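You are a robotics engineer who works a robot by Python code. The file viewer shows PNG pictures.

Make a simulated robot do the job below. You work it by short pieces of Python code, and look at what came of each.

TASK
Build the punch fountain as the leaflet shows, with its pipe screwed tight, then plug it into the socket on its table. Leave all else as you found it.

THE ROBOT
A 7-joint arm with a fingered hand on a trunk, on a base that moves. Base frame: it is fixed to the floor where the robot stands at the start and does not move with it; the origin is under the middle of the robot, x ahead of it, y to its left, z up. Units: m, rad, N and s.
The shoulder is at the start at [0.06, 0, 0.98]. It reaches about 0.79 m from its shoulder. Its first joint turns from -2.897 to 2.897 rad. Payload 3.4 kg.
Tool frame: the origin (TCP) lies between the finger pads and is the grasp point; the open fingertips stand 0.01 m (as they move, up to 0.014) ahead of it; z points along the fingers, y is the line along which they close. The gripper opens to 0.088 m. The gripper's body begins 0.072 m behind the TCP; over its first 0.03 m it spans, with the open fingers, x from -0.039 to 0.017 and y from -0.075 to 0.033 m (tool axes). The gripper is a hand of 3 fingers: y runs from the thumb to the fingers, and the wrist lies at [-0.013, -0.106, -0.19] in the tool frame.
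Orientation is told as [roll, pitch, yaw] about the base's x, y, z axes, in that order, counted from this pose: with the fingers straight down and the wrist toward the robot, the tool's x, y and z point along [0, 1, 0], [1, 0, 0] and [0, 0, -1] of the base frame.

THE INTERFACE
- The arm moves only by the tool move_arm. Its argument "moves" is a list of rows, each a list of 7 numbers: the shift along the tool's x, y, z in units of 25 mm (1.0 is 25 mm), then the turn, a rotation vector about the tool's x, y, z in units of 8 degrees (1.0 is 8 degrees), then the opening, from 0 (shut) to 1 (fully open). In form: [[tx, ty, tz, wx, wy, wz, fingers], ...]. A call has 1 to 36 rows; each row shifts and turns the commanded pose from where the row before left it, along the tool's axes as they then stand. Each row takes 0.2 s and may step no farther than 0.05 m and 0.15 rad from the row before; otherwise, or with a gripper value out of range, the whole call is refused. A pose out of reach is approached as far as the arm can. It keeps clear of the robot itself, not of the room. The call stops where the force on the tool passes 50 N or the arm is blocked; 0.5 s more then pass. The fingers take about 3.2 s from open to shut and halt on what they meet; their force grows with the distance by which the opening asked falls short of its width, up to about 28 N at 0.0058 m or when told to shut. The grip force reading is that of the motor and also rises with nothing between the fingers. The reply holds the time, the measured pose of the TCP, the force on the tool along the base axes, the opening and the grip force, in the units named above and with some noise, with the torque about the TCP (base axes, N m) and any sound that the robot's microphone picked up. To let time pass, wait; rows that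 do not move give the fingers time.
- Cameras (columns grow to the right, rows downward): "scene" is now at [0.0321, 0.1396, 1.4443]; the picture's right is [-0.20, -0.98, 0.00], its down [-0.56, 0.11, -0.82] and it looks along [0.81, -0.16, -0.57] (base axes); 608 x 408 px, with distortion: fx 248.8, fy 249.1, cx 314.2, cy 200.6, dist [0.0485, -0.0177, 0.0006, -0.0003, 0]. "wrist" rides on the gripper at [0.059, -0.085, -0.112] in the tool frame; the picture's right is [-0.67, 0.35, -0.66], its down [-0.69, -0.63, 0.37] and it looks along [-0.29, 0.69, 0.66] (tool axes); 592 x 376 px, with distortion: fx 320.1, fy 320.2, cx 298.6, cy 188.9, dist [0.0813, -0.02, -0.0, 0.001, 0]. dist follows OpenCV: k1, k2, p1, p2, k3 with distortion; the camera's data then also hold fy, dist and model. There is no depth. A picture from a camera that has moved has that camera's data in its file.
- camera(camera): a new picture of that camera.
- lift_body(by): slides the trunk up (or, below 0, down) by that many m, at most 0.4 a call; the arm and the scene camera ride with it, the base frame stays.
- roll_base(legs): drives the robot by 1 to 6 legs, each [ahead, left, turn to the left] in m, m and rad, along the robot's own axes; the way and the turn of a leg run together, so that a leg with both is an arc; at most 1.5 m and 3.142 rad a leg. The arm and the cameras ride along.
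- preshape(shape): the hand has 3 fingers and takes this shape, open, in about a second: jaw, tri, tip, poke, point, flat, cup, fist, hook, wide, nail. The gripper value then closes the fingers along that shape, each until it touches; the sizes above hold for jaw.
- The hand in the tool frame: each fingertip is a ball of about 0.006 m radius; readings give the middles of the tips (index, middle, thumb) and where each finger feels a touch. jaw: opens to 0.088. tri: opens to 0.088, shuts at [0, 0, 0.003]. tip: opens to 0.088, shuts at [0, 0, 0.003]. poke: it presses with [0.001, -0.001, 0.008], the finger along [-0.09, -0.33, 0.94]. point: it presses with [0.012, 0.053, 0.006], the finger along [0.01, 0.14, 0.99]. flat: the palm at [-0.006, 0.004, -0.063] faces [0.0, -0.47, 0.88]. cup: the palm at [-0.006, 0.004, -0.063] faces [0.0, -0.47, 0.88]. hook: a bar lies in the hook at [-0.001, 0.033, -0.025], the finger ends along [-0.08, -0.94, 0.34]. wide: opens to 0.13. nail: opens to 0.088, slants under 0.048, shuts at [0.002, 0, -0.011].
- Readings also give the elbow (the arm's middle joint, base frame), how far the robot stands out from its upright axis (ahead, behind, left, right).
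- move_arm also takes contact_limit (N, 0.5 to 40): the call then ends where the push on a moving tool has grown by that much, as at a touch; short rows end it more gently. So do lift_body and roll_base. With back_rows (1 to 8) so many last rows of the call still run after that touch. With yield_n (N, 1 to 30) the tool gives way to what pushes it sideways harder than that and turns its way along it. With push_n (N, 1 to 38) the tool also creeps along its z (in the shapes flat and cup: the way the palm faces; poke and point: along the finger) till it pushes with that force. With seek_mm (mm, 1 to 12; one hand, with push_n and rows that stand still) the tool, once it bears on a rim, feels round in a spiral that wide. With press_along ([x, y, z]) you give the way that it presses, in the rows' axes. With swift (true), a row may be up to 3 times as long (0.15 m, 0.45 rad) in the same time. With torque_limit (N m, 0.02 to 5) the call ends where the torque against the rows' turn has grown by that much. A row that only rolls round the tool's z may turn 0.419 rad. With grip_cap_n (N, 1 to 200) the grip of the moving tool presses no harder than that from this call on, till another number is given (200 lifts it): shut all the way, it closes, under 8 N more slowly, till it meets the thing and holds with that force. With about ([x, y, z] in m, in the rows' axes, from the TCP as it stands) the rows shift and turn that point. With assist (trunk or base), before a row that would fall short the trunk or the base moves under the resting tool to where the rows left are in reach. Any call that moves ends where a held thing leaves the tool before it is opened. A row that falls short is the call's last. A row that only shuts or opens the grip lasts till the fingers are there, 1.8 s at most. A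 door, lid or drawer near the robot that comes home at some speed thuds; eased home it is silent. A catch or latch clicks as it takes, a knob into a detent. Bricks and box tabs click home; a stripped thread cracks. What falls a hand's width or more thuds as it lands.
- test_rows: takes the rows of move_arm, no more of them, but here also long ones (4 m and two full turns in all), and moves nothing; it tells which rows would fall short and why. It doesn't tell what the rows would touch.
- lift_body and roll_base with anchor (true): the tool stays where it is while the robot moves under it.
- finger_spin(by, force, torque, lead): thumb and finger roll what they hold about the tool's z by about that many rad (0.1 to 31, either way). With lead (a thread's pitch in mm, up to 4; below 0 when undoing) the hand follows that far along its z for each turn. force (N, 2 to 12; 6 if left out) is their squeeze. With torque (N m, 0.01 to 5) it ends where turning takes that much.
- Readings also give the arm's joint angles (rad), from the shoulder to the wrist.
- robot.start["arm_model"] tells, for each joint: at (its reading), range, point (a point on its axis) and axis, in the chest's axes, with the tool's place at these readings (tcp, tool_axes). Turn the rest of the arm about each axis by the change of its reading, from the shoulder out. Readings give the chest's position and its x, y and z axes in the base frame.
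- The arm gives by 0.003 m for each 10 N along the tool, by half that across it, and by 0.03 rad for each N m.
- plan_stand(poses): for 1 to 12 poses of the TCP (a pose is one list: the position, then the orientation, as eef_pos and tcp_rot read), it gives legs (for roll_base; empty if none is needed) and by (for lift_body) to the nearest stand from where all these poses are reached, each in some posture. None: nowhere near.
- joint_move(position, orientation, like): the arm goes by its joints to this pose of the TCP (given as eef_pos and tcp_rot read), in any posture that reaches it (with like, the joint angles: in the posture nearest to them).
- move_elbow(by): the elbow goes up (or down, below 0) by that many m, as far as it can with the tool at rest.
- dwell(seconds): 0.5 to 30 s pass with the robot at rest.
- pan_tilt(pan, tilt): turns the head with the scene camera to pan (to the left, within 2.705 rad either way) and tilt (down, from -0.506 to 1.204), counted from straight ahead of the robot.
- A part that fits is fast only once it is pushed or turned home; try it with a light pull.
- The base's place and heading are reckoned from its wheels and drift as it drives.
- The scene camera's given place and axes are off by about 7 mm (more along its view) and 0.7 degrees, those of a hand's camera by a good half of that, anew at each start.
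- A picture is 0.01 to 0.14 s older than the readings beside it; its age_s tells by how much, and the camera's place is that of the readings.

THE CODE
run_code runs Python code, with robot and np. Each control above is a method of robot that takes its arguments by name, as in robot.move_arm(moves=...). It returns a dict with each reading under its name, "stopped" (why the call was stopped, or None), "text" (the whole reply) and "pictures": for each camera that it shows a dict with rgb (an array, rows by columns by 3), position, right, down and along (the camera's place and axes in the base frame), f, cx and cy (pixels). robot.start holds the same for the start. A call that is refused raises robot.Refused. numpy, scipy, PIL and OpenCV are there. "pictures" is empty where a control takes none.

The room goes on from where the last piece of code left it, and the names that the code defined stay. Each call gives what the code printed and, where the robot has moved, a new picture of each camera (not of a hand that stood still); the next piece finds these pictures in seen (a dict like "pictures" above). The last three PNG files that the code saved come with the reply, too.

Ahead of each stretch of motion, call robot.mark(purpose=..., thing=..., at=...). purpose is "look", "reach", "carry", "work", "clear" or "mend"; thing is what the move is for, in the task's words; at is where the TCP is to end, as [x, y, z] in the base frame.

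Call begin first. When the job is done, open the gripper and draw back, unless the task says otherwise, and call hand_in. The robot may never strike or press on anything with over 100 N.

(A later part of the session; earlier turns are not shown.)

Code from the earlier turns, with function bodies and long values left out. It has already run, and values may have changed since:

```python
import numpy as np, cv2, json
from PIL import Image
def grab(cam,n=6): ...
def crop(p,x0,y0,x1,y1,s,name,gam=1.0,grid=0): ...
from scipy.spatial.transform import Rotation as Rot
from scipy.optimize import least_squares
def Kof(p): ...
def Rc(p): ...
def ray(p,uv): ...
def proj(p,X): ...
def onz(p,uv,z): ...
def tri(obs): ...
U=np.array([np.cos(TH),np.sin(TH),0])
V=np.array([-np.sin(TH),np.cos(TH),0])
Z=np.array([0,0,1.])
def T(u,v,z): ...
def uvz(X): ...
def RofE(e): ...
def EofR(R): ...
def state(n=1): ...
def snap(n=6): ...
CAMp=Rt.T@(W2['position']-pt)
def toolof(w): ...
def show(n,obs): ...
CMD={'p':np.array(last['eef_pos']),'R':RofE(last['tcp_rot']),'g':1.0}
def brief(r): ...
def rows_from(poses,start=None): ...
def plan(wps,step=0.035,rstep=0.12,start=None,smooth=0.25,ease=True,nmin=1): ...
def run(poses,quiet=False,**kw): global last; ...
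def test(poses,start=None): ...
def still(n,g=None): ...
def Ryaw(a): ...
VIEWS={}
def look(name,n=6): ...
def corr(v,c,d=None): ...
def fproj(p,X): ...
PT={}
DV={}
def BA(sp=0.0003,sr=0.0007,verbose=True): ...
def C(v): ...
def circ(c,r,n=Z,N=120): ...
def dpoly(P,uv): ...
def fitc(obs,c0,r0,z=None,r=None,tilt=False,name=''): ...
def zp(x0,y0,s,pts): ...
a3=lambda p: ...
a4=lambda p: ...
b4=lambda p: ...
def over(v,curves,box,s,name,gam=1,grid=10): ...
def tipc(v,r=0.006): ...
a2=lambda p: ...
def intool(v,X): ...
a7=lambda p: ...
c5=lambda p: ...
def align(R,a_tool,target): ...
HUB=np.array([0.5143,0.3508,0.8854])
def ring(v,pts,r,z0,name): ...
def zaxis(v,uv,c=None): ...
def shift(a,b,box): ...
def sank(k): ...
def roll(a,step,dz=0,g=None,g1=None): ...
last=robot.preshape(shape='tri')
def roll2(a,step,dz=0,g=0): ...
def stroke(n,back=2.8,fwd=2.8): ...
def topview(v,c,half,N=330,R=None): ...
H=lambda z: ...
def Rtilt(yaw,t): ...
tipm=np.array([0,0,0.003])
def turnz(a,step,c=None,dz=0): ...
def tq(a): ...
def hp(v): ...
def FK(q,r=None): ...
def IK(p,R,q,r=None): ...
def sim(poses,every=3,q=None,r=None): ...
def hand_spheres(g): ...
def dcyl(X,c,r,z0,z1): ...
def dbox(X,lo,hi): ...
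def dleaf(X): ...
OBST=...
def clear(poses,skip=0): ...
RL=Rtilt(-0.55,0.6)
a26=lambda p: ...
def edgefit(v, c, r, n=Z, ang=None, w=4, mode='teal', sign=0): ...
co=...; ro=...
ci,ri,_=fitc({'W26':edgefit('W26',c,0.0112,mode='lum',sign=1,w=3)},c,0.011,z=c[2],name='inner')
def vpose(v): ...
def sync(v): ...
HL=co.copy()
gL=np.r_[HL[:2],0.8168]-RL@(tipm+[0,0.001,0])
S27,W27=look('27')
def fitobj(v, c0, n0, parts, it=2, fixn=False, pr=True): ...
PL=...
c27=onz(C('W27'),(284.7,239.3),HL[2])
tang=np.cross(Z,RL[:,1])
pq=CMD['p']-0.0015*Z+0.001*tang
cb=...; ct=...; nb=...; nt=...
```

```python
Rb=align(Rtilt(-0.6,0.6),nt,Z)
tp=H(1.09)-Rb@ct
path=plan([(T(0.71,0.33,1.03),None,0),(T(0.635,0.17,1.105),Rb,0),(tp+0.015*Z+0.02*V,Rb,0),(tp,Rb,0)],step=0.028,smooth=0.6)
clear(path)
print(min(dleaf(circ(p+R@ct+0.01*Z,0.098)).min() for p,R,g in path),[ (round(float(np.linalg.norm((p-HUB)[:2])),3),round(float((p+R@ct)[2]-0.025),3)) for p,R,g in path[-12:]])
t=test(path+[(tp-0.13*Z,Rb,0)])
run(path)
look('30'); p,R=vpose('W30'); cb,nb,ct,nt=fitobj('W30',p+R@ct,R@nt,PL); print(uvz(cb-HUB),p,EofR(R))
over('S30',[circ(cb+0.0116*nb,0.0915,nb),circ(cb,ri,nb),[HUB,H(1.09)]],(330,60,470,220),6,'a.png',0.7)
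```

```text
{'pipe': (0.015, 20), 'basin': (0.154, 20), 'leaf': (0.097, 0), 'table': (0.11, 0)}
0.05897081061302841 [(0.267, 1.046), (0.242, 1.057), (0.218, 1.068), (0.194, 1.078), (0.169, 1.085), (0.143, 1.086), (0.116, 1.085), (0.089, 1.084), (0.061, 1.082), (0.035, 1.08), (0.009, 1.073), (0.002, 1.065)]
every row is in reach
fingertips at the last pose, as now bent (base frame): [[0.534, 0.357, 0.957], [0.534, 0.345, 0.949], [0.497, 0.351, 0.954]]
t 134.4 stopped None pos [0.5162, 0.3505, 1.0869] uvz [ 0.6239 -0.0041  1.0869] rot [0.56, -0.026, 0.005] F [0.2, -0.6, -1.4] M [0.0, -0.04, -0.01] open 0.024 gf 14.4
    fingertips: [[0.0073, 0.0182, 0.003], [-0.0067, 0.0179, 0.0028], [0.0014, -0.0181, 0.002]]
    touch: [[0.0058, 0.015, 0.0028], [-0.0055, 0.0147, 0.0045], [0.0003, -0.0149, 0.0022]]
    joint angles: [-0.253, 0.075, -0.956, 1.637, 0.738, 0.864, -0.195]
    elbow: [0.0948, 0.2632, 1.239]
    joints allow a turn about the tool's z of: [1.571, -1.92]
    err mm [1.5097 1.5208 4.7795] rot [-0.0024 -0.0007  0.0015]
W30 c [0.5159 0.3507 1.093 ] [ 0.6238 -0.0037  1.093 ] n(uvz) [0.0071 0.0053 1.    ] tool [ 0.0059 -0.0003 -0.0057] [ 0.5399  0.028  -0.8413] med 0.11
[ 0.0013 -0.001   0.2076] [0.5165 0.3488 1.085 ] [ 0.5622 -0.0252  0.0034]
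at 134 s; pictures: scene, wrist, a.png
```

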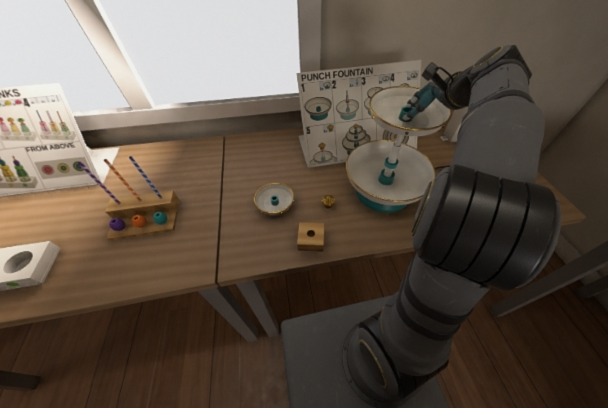

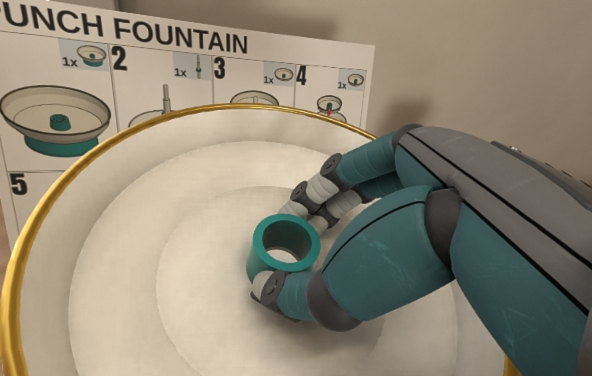

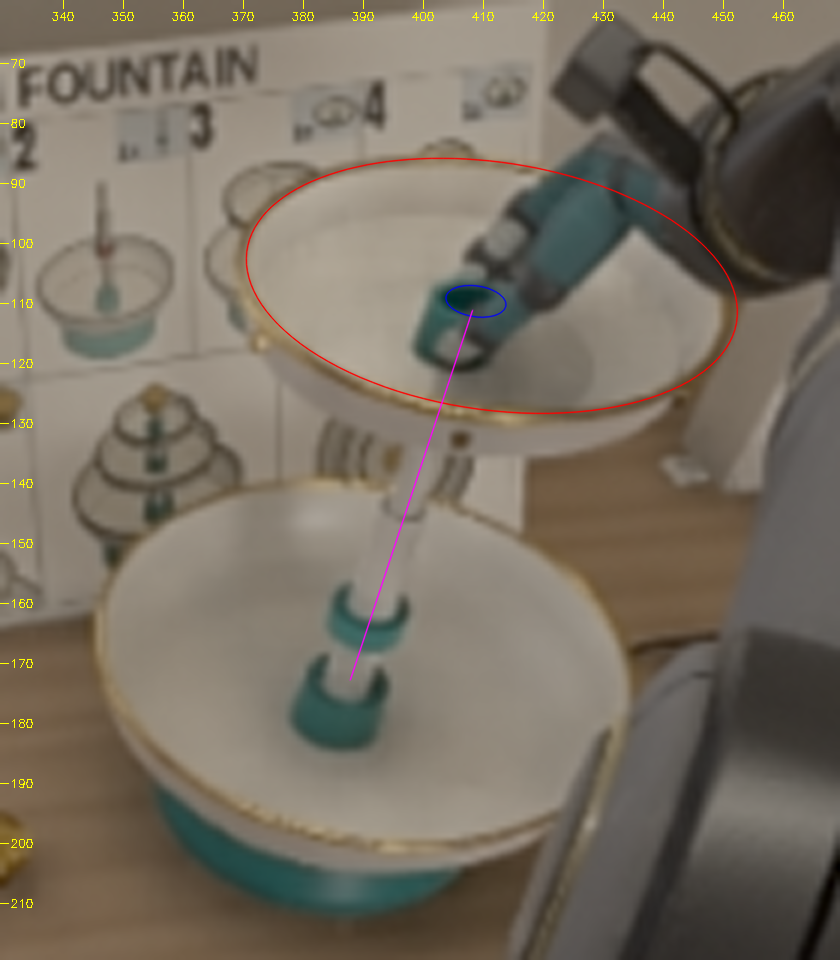

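```python
pq=CMD['p']-0.0008*U+0.0004*V
run(plan([(pq-0.008*Z,None,0),(pq-0.06*Z,None,0)],step=0.006),contact_limit=3)
look('31'); p,R=vpose('W31'); print(uvz(p+R@ct-HUB),p,EofR(R))
over('W31',[circ(p+R@ct,ri,R@nt),circ(p+R@ct,0.0068,R@nt),circ(H(1.052),0.0057),circ(H((p+R@ct)[2]),0.0068)],(230,170,350,290),8,'a.png')
```

```text
t 137.7 stopped None pos [0.5159, 0.352, 1.0257] uvz [ 0.6245 -0.0027  1.0257] rot [0.56, -0.026, 0.005] F [-0.9, -0.9, -2.1] M [0.0, -0.01, -0.02] open 0.023 gf 13.8
    fingertips: [[0.0091, 0.0164, 0.0037], [-0.0079, 0.0181, 0.0043], [-0.0001, -0.0184, 0.0013]]
    touch: [[0.007, 0.0142, 0.0034], [-0.006, 0.0146, 0.0054], [-0.0004, -0.0149, 0.0018]]
    joint angles: [-0.22, 0.103, -0.922, 1.808, 0.894, 0.735, -0.386]
    elbow: [0.102, 0.2705, 1.2358]
    joints allow a turn about the tool's z of: [1.92, -2.094]
    err mm [2.0955 3.145  3.5795] rot [-0.0024 -0.0007  0.0015]
[0.0022 0.0007 0.1492] [0.5163 0.3507 1.0266] [ 0.56   -0.0246  0.0054]
at 138 s; pictures: scene, wrist, a.png
```

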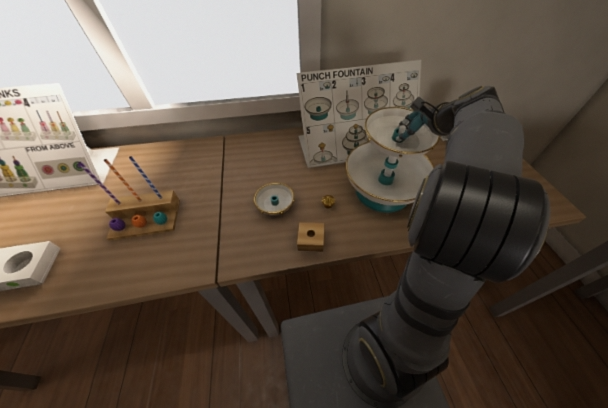

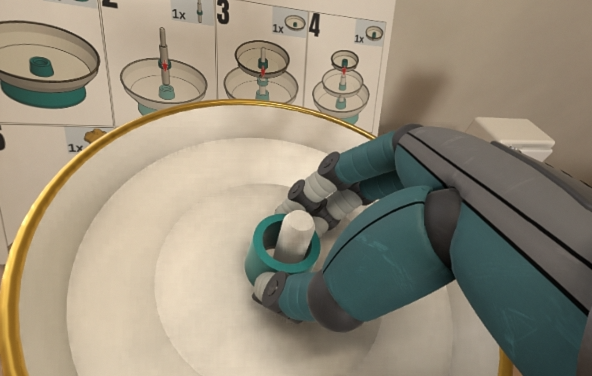

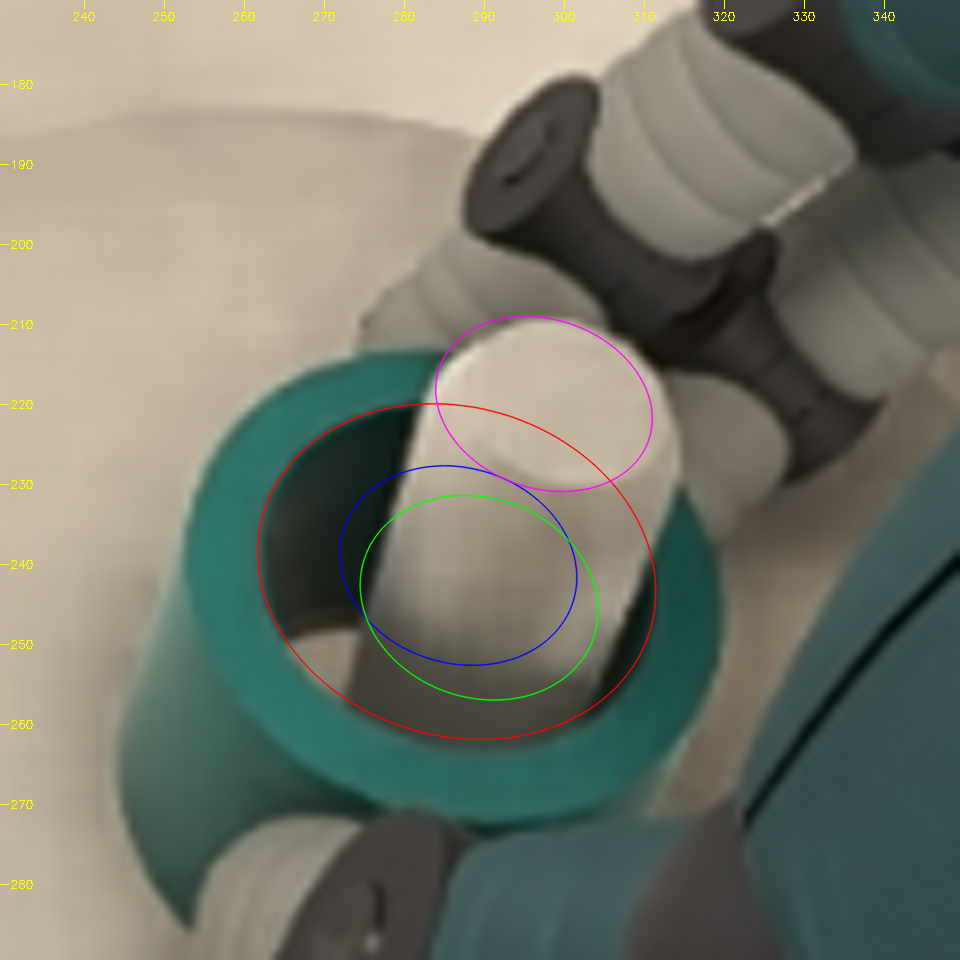

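```python
pq=CMD['p']-0.002*U-0.0012*V
run([(pq-0.003*Z,CMD['R'],0)]+[(pq-z*Z,CMD['R'],0) for z in list(np.arange(0.007,0.066,0.0045))+list(np.arange(0.068,0.082,0.002))],contact_limit=4)
look('32'); p,R=vpose('W32'); print(uvz(p+R@ct-HUB),(p+R@ct),EofR(R))
over('W32',[circ(p+R@ct,ri,R@nt),circ(p+R@ct,ro,R@nt),circ(H(0.997),0.0105)],(220,150,360,300),6,'a.png')
crop(VIEWS['S32'],340,100,450,220,8,'b.png',0.7,10)
```

```text
t 139.4 stopped stopped in row 6: the force on the tool changed by as much as was asked; the commanded pose now lies on the row's line, as far along as the tool got pos [0.5126, 0.3462, 1.009] uvz [ 0.6185 -0.0056  1.009 ] rot [0.558, -0.027, 0.003] F [1.7, -0.6, -0.7] M [0.01, -0.03, 0.0] open 0.0231 gf 14.3
    fingertips: [[0.008, 0.0181, 0.0043], [-0.0079, 0.0181, 0.0043], [0.0025, -0.0192, 0.0026]]
    touch: [[0.0072, 0.0149, 0.003], [-0.006, 0.0153, 0.0052], [0.0008, -0.015, 0.0018]]
    joint angles: [-0.195, 0.115, -0.909, 1.852, 0.958, 0.714, -0.466]
    elbow: [0.1054, 0.2687, 1.2392]
    joints allow a turn about the tool's z of: [1.92, -2.094]
    stopped in row 6: the force on the tool changed by as much as was asked; the commanded pose now lies on the row's line, as far along as the tool got
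    err mm [0. 0. 0.] rot [0. 0. 0.]
[-0.0006 -0.002   0.1321] [0.5149 0.3488 1.0175] [ 0.5607 -0.0269  0.0028]
at 139 s; pictures: scene, wrist, a.png, b.png
```

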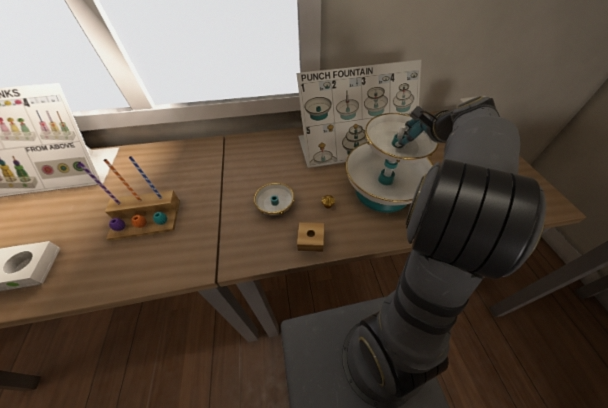

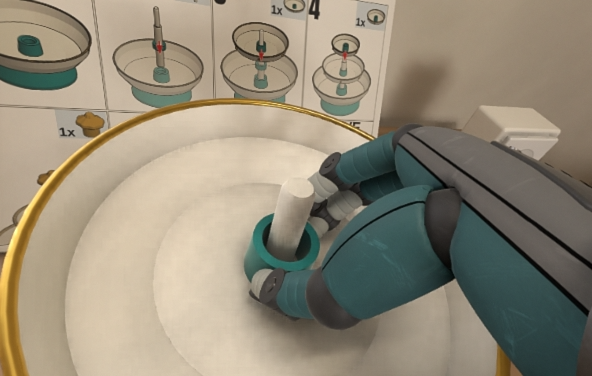

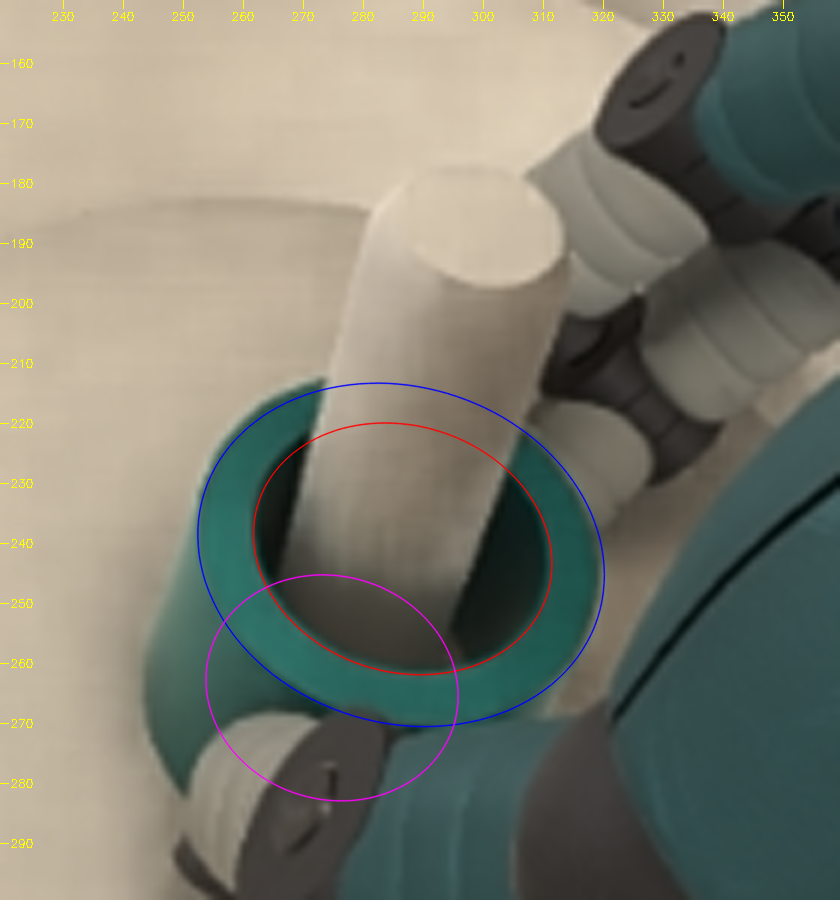

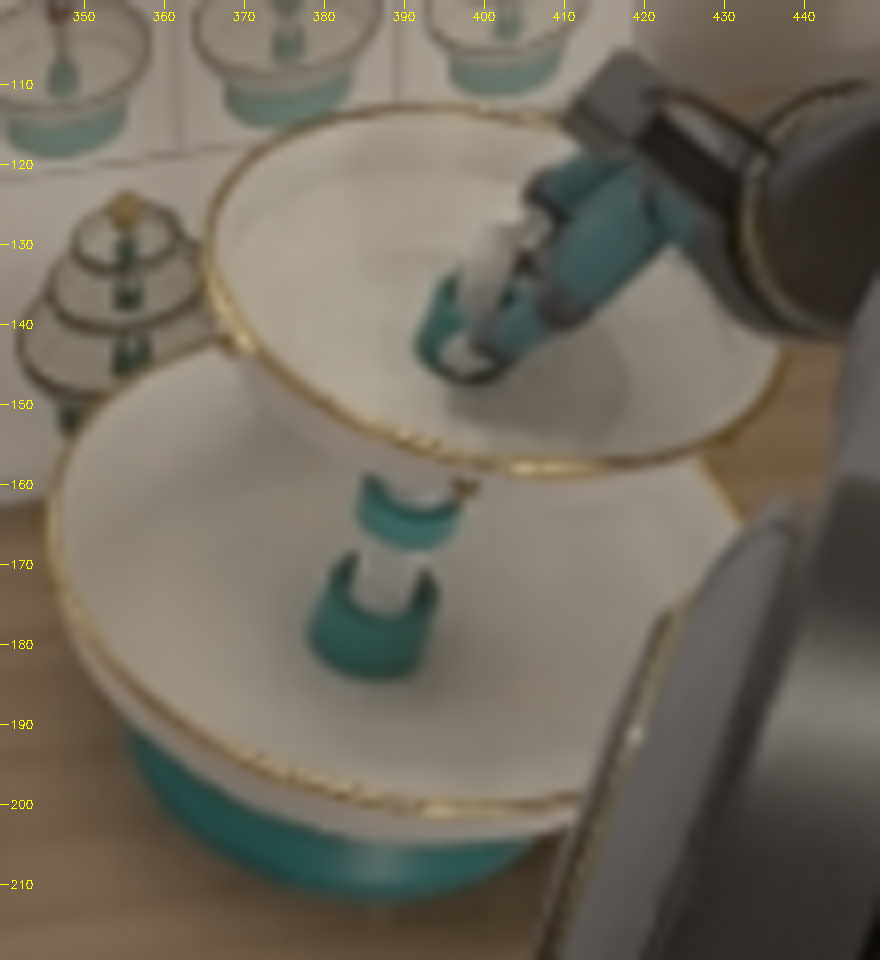

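```python
cb,nb,ct,nt=fitobj('W32',p+R@ct,R@nt,[(0,ri,dict(mode='lum',sign=1,w=3,ang=[(140,30)])),PL[1],PL[2]])
ptp=onz(C('W32'),(298.5,187.3),1.052); print(uvz(ptp-cb))
CMD['R']=Rb
pq=CMD['p']+0.0009*U+0.0007*V
run([(pq-0.001*Z,CMD['R'],0)]+[(pq-z*Z,CMD['R'],0) for z in [0.003,0.006]+list(np.arange(0.01,0.05,0.0045))+list(np.arange(0.05,0.064,0.002))],contact_limit=5)
look('33'); p,R=vpose('W33'); print(uvz(p+R@ct-HUB),(p+R@ct),EofR(R))
over('W33',[circ(p+R@ct,ri,R@nt),circ(p+R@ct,ro,R@nt),circ(H(0.997),0.0105)],(220,150,360,300),6,'a.png')
crop(VIEWS['S33'],340,100,450,220,8,'b.png',0.7,10)
```

```text
W32 c [0.5151 0.349  1.0177] [ 0.6222 -0.0046  1.0177] n(uvz) [-0.0194 -0.0369  0.9991] tool [ 0.0062 -0.0002 -0.0057] [ 0.4959  0.0316 -0.8678] med 0.14
[-0.0004  0.002   0.0343]
t 144.0 stopped stopped in row 19: the force on the tool changed by as much as was asked; the commanded pose now lies on the row's line, as far along as the tool got pos [0.5148, 0.3489, 0.9523] uvz [ 0.6219 -0.0046  0.9523] rot [0.556, -0.025, 0.006] F [1.9, -0.8, -0.9] M [-0.04, 0.0, 0.01] open 0.0237 gf 13.5
    fingertips: [[0.0087, 0.0174, 0.0034], [-0.0079, 0.0181, 0.0043], [0.0012, -0.0195, 0.0017]]
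    touch: [[0.0066, 0.0148, 0.0029], [-0.0055, 0.0166, 0.0046], [0.0008, -0.015, 0.0031]]
    joint angles: [-0.115, 0.209, -0.841, 1.955, 1.216, 0.661, -0.728]
    elbow: [0.1232, 0.2809, 1.2307]
    joints allow a turn about the tool's z of: [2.269, -2.269]
    stopped in row 19: the force on the tool changed by as much as was asked; the commanded pose now lies on the row's line, as far along as the tool got
    err mm [0. 0. 0.] rot [0. 0. 0.]
[-0.0003 -0.0021  0.0769] [0.5152 0.3489 0.9623] [ 0.5591 -0.0248  0.003 ]
at 144 s; pictures: scene, wrist, a.png, b.png
```

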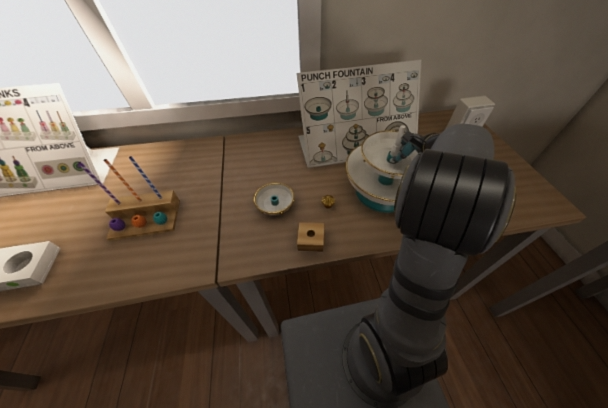

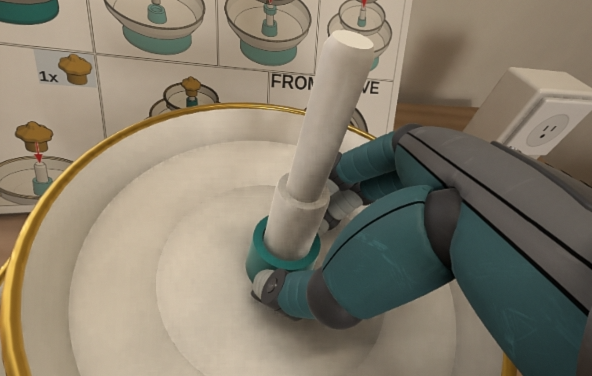

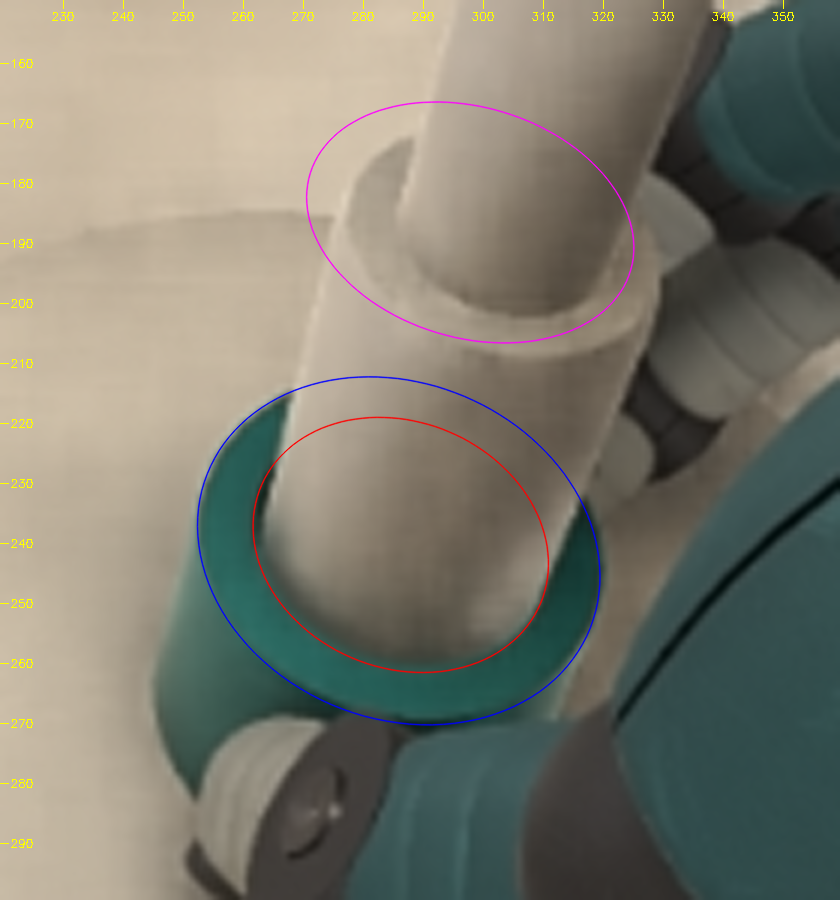

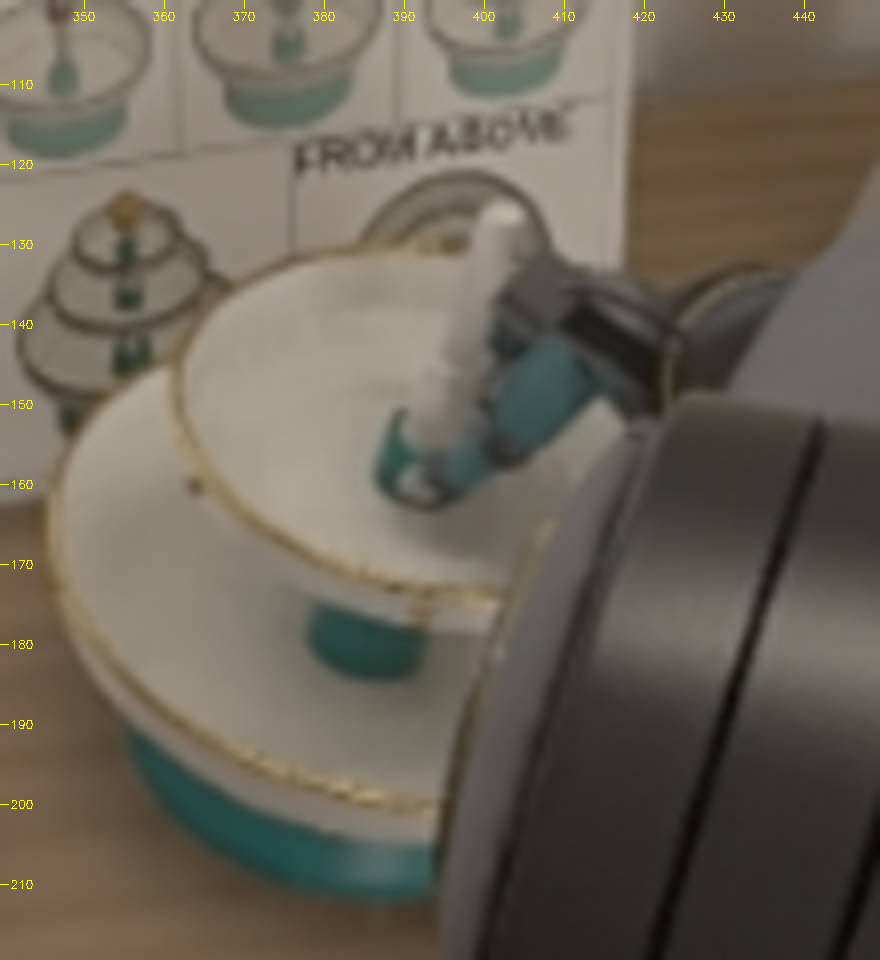

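```python
robot.mark(purpose="work", thing="large bowl", at=list(CMD['p']))
CMD['R']=Rb; pq=CMD['p']
run([(pq-z*Z,CMD['R'],0) for z in (0.0015,0.003,0.004,0.004,0.004)])
look('34'); p,R=vpose('W34'); print((p+R@ct))
im=np.hstack([crop(VIEWS[f'W{k}'],230,160,350,300,5,None,1,20) for k in ('33','34')]); Image.fromarray(im).save('a.png')
```

```text
t 145.1 stopped None pos [0.514, 0.3472, 0.9515] uvz [ 0.6203 -0.0055  0.9515] rot [0.558, -0.032, 0.003] F [3.5, 0.2, 8.3] M [-0.04, -0.08, 0.04] open 0.0242 gf 14.3
    mean force: [4.27, -0.18, 8.81]
    fingertips: [[0.0088, 0.0192, 0.0033], [-0.008, 0.0195, 0.0044], [0.0013, -0.0171, 0.0013]]
    touch: [[0.0076, 0.016, 0.0027], [-0.0072, 0.0158, 0.0057], [0.0011, -0.015, 0.0024]]
    joint angles: [-0.11, 0.209, -0.836, 1.962, 1.236, 0.656, -0.747]
    elbow: [0.1232, 0.2809, 1.2307]
    joints allow a turn about the tool's z of: [2.269, -2.269]
    err mm [-0.8 -1.7  3.2] rot [-0.0043 -0.0067 -0.0006]
[0.5153 0.3502 0.9601]
at 145 s; pictures: scene, wrist, a.png
```

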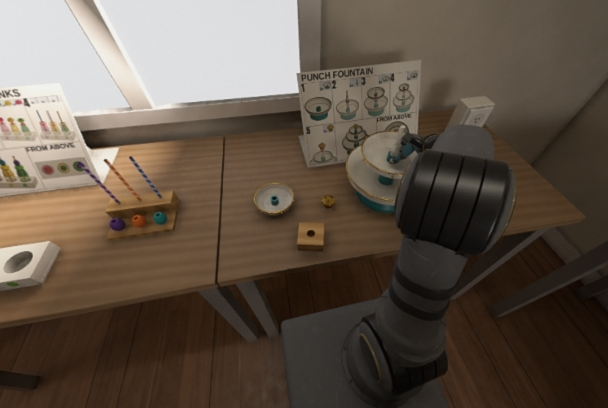

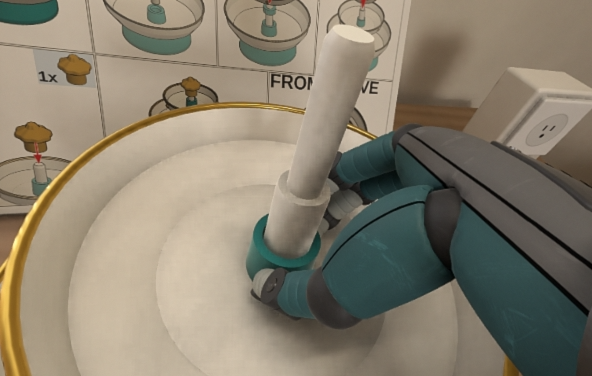

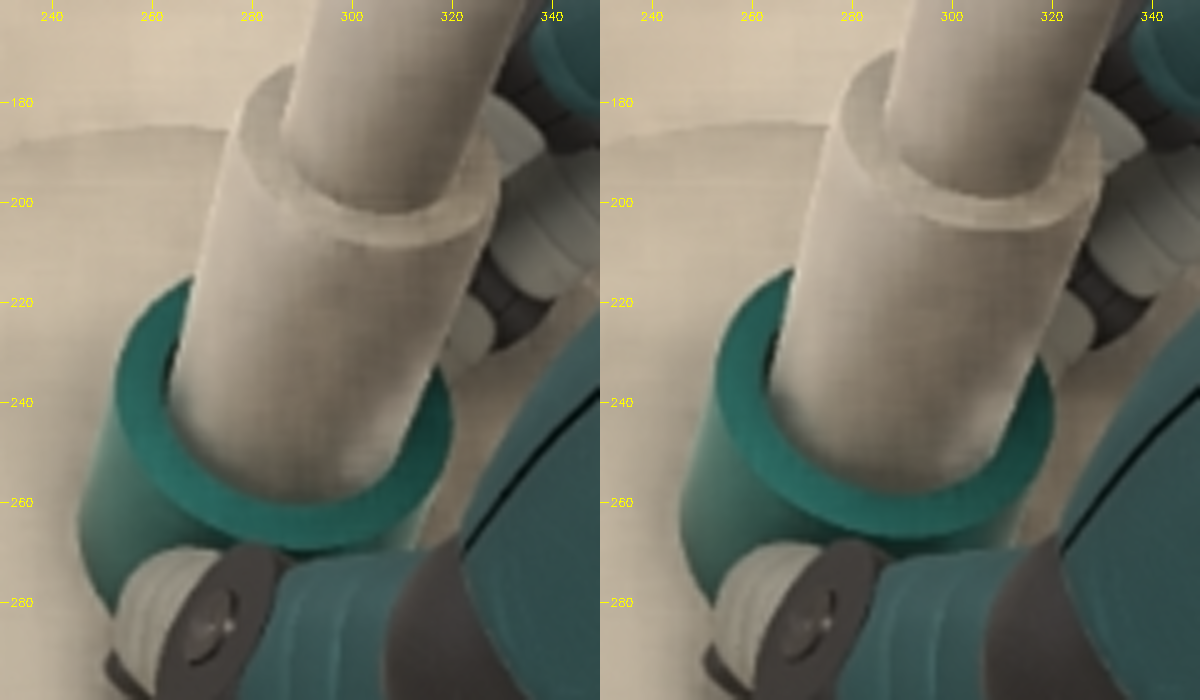

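```python
OBST['bowlL']=lambda X:np.hypot(np.linalg.norm(X[:,:2]-HUB[:2],axis=1)-0.0915,np.maximum(X[:,2]-0.972,0)+np.minimum(X[:,2]-0.95,0))-0.002
HS=PT['hubS'].copy(); print(HS)
zt_=CMD['R'][:,2]
for yaw,tl in ((0.1,0.3),(-0.6,0.3),(-0.2,0.15)):
    RS=Rtilt(yaw,tl); gS=np.r_[HS[:2],0.8168]-RS@tipm
    path=plan([(CMD['p']-0.06*zt_-0.025*U,None,0.6),(T(0.52,0.0,1.06),Rtilt(-0.5,0.5),0.6),(T(0.54,0.16,1.05),Rtilt((yaw-0.5)/2,0.4),0.55),(T(0.62,0.31,0.96),RS,0.5),(gS-0.05*RS[:,2],RS,0.48)],start=dict(CMD,g=0.6))
    clear(path+[(gS,RS,0.45)]); sim(path+[(gS,RS,0.45)],4); test(path+[(gS,RS,0.45)])
```

```text
[0.3308 0.6495 0.8272]
{'pipe': (0.011, 0), 'basin': (0.033, 0), 'leaf': (0.148, 19), 'table': (0.005, 19), 'bowlL': (0.024, 1)}
0 [ 0.611 -0.011  0.96 ] [-0.11  0.17 -0.86  1.97  1.18  0.68 -0.72] 0.0 elb [0.25 0.16 1.23] wr [ 0.46 -0.04  1.11]
4 [0.53  0.001 1.05 ] [-0.11 -0.29 -0.8   1.97  0.46  0.81 -0.26] 0.0001 elb [0.14 0.15 1.24] wr [ 0.39 -0.04  1.21]
8 [0.536 0.127 1.052] [-0.12 -0.41 -0.45  2.09  0.29  0.79 -0.07] 0.0 elb [0.11 0.15 1.23] wr [0.41 0.07 1.22]
12 [0.583 0.24  1.002] [-0.29 -0.2  -0.3   2.08  0.36  0.6  -0.09] 0.0 elb [0.17 0.16 1.24] wr [0.47 0.17 1.18]
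16 [0.631 0.32  0.916] [-0.37  0.16 -0.22  1.98  0.62  0.39 -0.32] 0.0001 elb [0.26 0.2  1.23] wr [0.53 0.24 1.09]
19 [0.641 0.347 0.82 ] [-0.1   0.42  0.14  1.99  1.09  0.11 -0.82] 0.0001 elb [0.32 0.2  1.2 ] wr [0.54 0.27 1.  ]
every row is in reach
fingertips at the last pose, as now bent (base frame): [[0.339, 0.666, 0.818], [0.349, 0.654, 0.812], [0.315, 0.637, 0.817]]
{'pipe': (0.011, 0), 'basin': (0.033, 0), 'leaf': (0.151, 19), 'table': (0.005, 19), 'bowlL': (0.024, 1)}
0 [ 0.611 -0.011  0.96 ] [-0.11  0.17 -0.86  1.97  1.18  0.68 -0.72] 0.0 elb [0.25 0.16 1.23] wr [ 0.46 -0.04  1.11]
4 [0.53  0.001 1.05 ] [-0.1  -0.29 -0.79  1.98  0.44  0.8  -0.24] 0.0001 elb [0.13 0.15 1.24] wr [ 0.39 -0.04  1.21]
8 [0.536 0.126 1.052] [ 0.08 -0.47 -0.2   2.16  0.1   0.7   0.36] 0.0 elb [0.1  0.18 1.23] wr [0.4  0.1  1.22]
12 [0.582 0.24  1.002] [ 0.24 -0.27  0.37  2.13 -0.21  0.58  1.  ] 0.0001 elb [0.15 0.2  1.24] wr [0.45 0.23 1.18]
16 [0.626 0.322 0.916] [ 0.25  0.18  0.71  2.   -0.99  0.65  1.85] 0.0 elb [0.26 0.18 1.23] wr [0.5  0.33 1.09]
19 [0.64  0.347 0.82 ] [ 0.05  0.5   0.58  1.97 -1.46  0.66  2.32] 0.0001 elb [0.33 0.19 1.2 ] wr [0.51 0.35 1.  ]
every row is in reach
fingertips at the last pose, as now bent (base frame): [[0.348, 0.655, 0.817], [0.348, 0.64, 0.812], [0.311, 0.648, 0.816]]
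{'pipe': (0.011, 0), 'basin': (0.033, 0), 'leaf': (0.15, 19), 'table': (0.006, 19), 'bowlL': (0.024, 1)}
0 [ 0.611 -0.011  0.96 ] [-0.11  0.17 -0.86  1.97  1.18  0.68 -0.72] 0.0 elb [0.25 0.16 1.23] wr [ 0.46 -0.04  1.11]
4 [0.53  0.001 1.05 ] [-0.1  -0.29 -0.79  1.97  0.45  0.81 -0.25] 0.0001 elb [0.13 0.15 1.24] wr [ 0.39 -0.04  1.21]
8 [0.536 0.127 1.052] [-0.04 -0.44 -0.34  2.13  0.21  0.74  0.11] 0.0 elb [0.1  0.16 1.23] wr [0.4  0.08 1.22]
12 [0.583 0.24  1.002] [-0.02 -0.22  0.06  2.1  -0.02  0.57  0.48] 0.0 elb [0.16 0.18 1.24] wr [0.46 0.21 1.18]
16 [0.629 0.324 0.917] [-0.08  0.16  0.28  1.95 -0.61  0.48  1.08] 0.0 elb [0.26 0.19 1.23] wr [0.52 0.31 1.1 ]
19 [0.641 0.347 0.82 ] [-0.32  0.42  0.08  1.95 -1.09  0.31  1.63] 0.0 elb [0.31 0.23 1.2 ] wr [0.53 0.33 1.01]
every row is in reach
fingertips at the last pose, as now bent (base frame): [[0.344, 0.663, 0.816], [0.35, 0.648, 0.813], [0.313, 0.641, 0.816]]
at 145 s; pictures: scene, wrist
```

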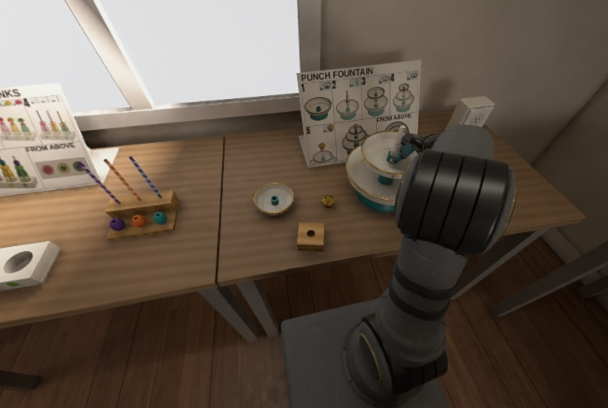

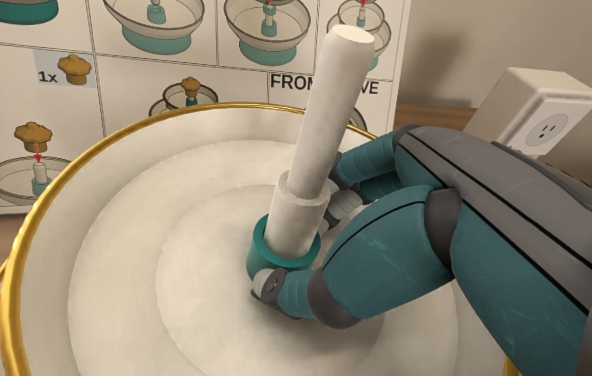

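```python
RS=Rtilt(-0.5,0.3); gS=np.r_[HS[:2],0.8168]-RS@tipm
robot.mark(purpose="clear", thing="large bowl", at=list(CMD['p']))
run([(CMD['p']+0.003*Z,CMD['R'],0),(CMD['p']+0.003*Z,CMD['R'],0.6)],quiet=True)
path=plan([(CMD['p']-0.06*zt_-0.025*U,None,0.6),(T(0.52,0.0,1.06),Rtilt(-0.5,0.5),0.6),(T(0.54,0.16,1.05),Rtilt(-0.45,0.4),0.55),(T(0.62,0.31,0.96),RS,0.5),(gS-0.05*RS[:,2],RS,0.48)])
robot.mark(purpose="reach", thing="small bowl", at=list(gS))
run(path)
S35,W35=look('35'); print(W35['tcp'],EofR(W35['R']))
over('W35',[circ(HS,0.0118),circ(HS,0.0074),circ(HS+0.004*Z,0.06)],(80,150,380,376),4,'a.png')
crop(S35,340,100,450,220,8,'b.png',0.7,10)
```

```text
t 152.5 stopped None pos [0.3328, 0.6329, 0.8661] uvz [0.633  0.3325 0.8661] rot [0.296, 0.002, 0.11] F [-0.2, -0.4, -0.3] M [0.0, 0.0, 0.0] open 0.0428 gf 0.1
    fingertips: [[0.0063, 0.0269, 0.0045], [-0.0065, 0.0266, 0.0029], [0.0002, -0.0284, 0.0031]]
    joint angles: [0.038, 0.288, 0.475, 2.026, -1.175, 0.497, 1.965]
    elbow: [0.1262, 0.3179, 1.221]
    joints allow a turn about the tool's z of: [2.269, -0.349]
    err mm [ 0.3752 -1.0689 -1.3328] rot [-0.0042  0.0016  0.007 ]
[0.333  0.6318 0.8657] [0.2989 0.0029 0.1074]
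at 152 s; pictures: scene, wrist, a.png, b.png
```

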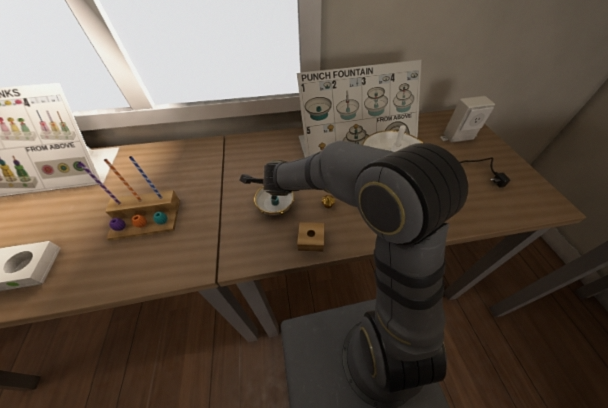

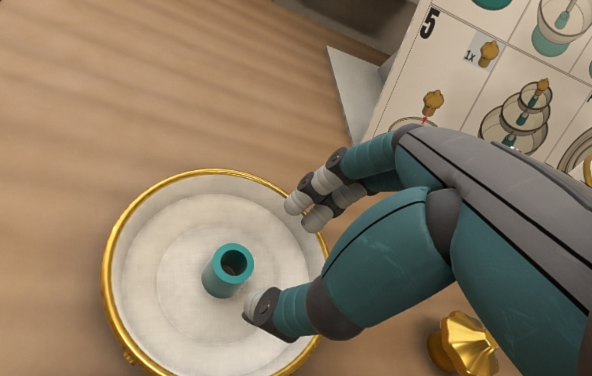

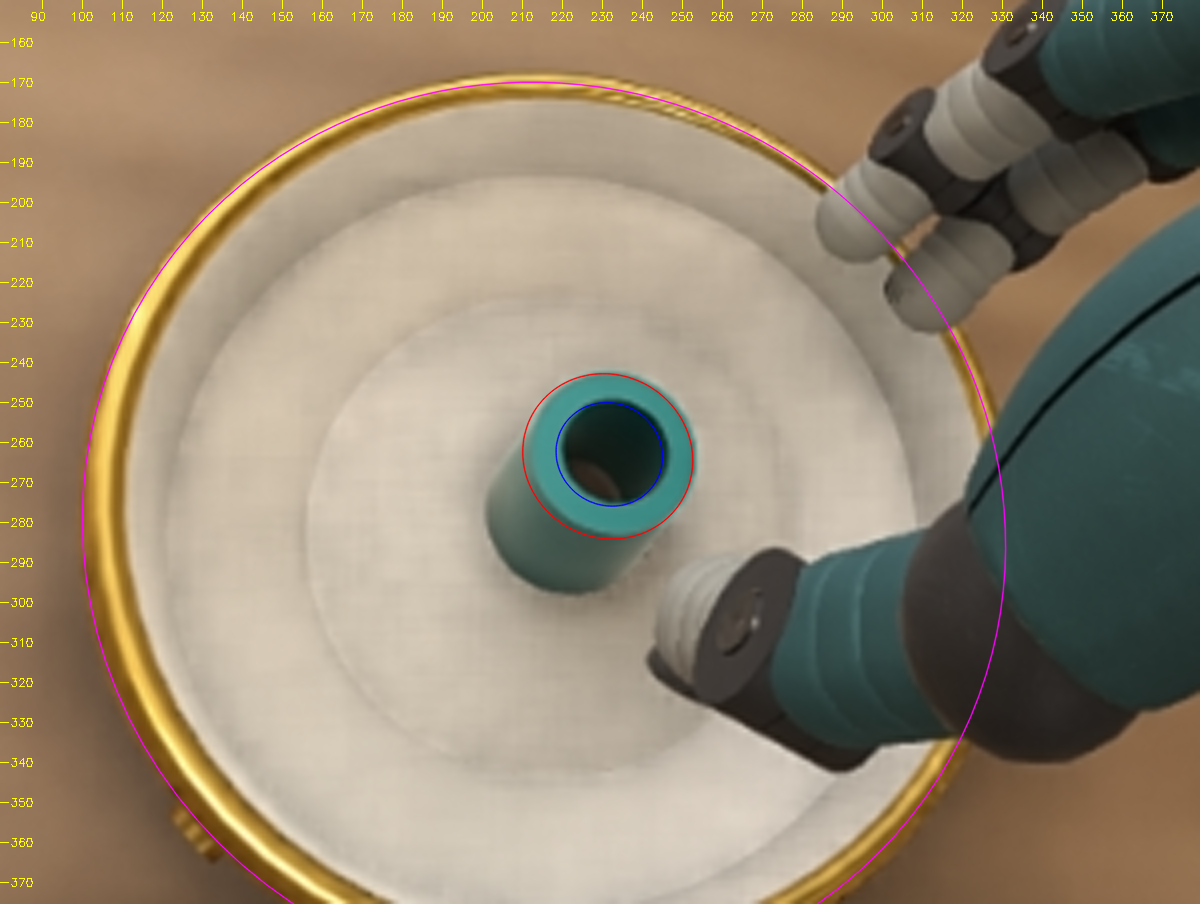

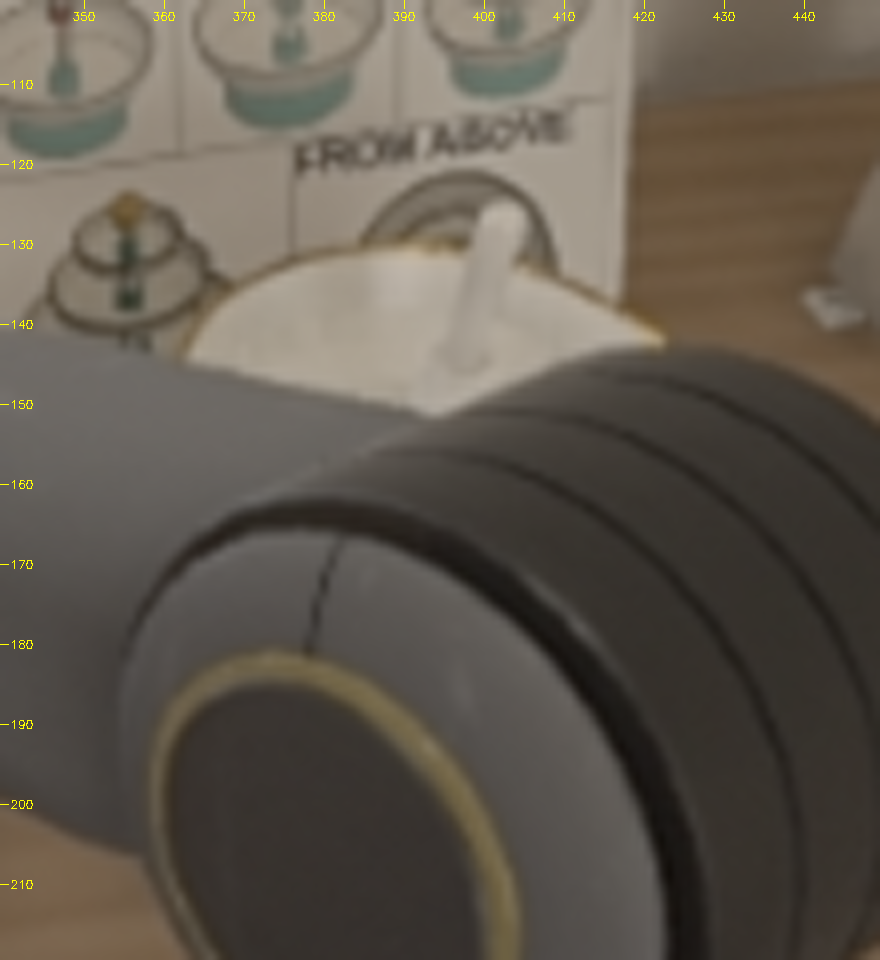

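```python
c=onz(C('W35'),(233.2,262.3),0.827)
cS,riS,_=fitc({'W35':edgefit('W35',c,0.0074,mode='lum',sign=1,w=3)},c,0.0074,z=c[2],name='inner')
_,roS,_=fitc({'W35':edgefit('W35',c,0.0117,ang=[(330,140)],sign=-1)},c,0.0117,z=c[2],name='outer')
cr,rrS,_=fitc({'W35':edgefit('W35',c+0.004*Z,0.059,ang=[(60,215),(230,240),(310,320)],mode='gold',w=9),'W5':edgefit('W5',c+0.004*Z,0.059,mode='gold',w=4),'W13':edgefit('W13',c+0.004*Z,0.059,mode='gold',w=4)},c,0.059,name='rim')
PS=[(0,riS,dict(mode='lum',sign=1,w=3)),(0,roS,dict(mode='teal',sign=-1,ang=[(340,140)],w=3)),(cr[2]-c[2],rrS,dict(mode='gold',ang=[(60,240)],w=11))]
cb,nb,ct,nt=fitobj('W35',cS,Z,PS)
sync('W35')
gS=np.r_[cS[:2],0.8172]-RS@tipm
run(plan([(gS+0.02*Z-0.003*RS[:,2],RS,0.46),(gS,RS,0.44)],step=0.018),contact_limit=4)
look('36'); cb,nb,ct,nt=fitobj('W36',cS,Z,PS)
print('depth',(ct-tipm)@nt,'lateral',(ct-tipm)-((ct-tipm)@nt)*nt)
over('W36',[circ(cb+dz*nb,r,nb) for dz,r,_ in PS],(100,100,450,376),3,'a.png',grid=50)
```

```text
inner c [0.3318 0.6491 0.827 ] uvz [0.6414 0.3464 0.827 ] r 0.00748 n [0. 0. 1.] rms 0.09
outer c [0.3317 0.6491 0.827 ] uvz [0.6413 0.3465 0.827 ] r 0.01152 n [0. 0. 1.] rms 0.07
rim c [0.3314 0.6491 0.832 ] uvz [0.6411 0.3467 0.832 ] r 0.05906 n [0. 0. 1.] rms 0.49
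W35 c [0.3316 0.6491 0.8273] [0.6412 0.3465 0.8273] n(uvz) [0.0098 0.0012 1.    ] tool [0.0052 0.0006 0.0419] [ 0.2999  0.0051 -0.954 ] med 0.1
t 154.9 stopped None pos [0.3299, 0.6494, 0.8202] uvz [0.64   0.3478 0.8202] rot [0.295, 0.0, 0.102] F [0.3, -0.2, -0.2] M [0.0, -0.01, 0.0] open 0.0394 gf 0.0
    fingertips: [[0.0075, 0.0262, 0.004], [-0.0073, 0.0247, 0.002], [-0.0005, -0.0254, 0.0024]]
    joint angles: [-0.073, 0.436, 0.396, 1.993, -1.412, 0.504, 2.227]
    elbow: [0.1463, 0.3475, 1.2028]
    joints allow a turn about the tool's z of: [2.269, -0.349]
    err mm [-1.9622  1.2227  0.134 ] rot [-0.005  -0.0005 -0.001 ]
W36 c [0.3322 0.6497 0.8293] [0.6421 0.3467 0.8293] n(uvz) [-0.0032  0.0075  1.    ] tool [ 0.0037  0.0014 -0.0067] [ 0.299  -0.0098 -0.9542] med 0.1
depth 0.010354389928716868 lateral [0.0007 0.0015 0.0002]
at 155 s; pictures: scene, wrist, a.png
```

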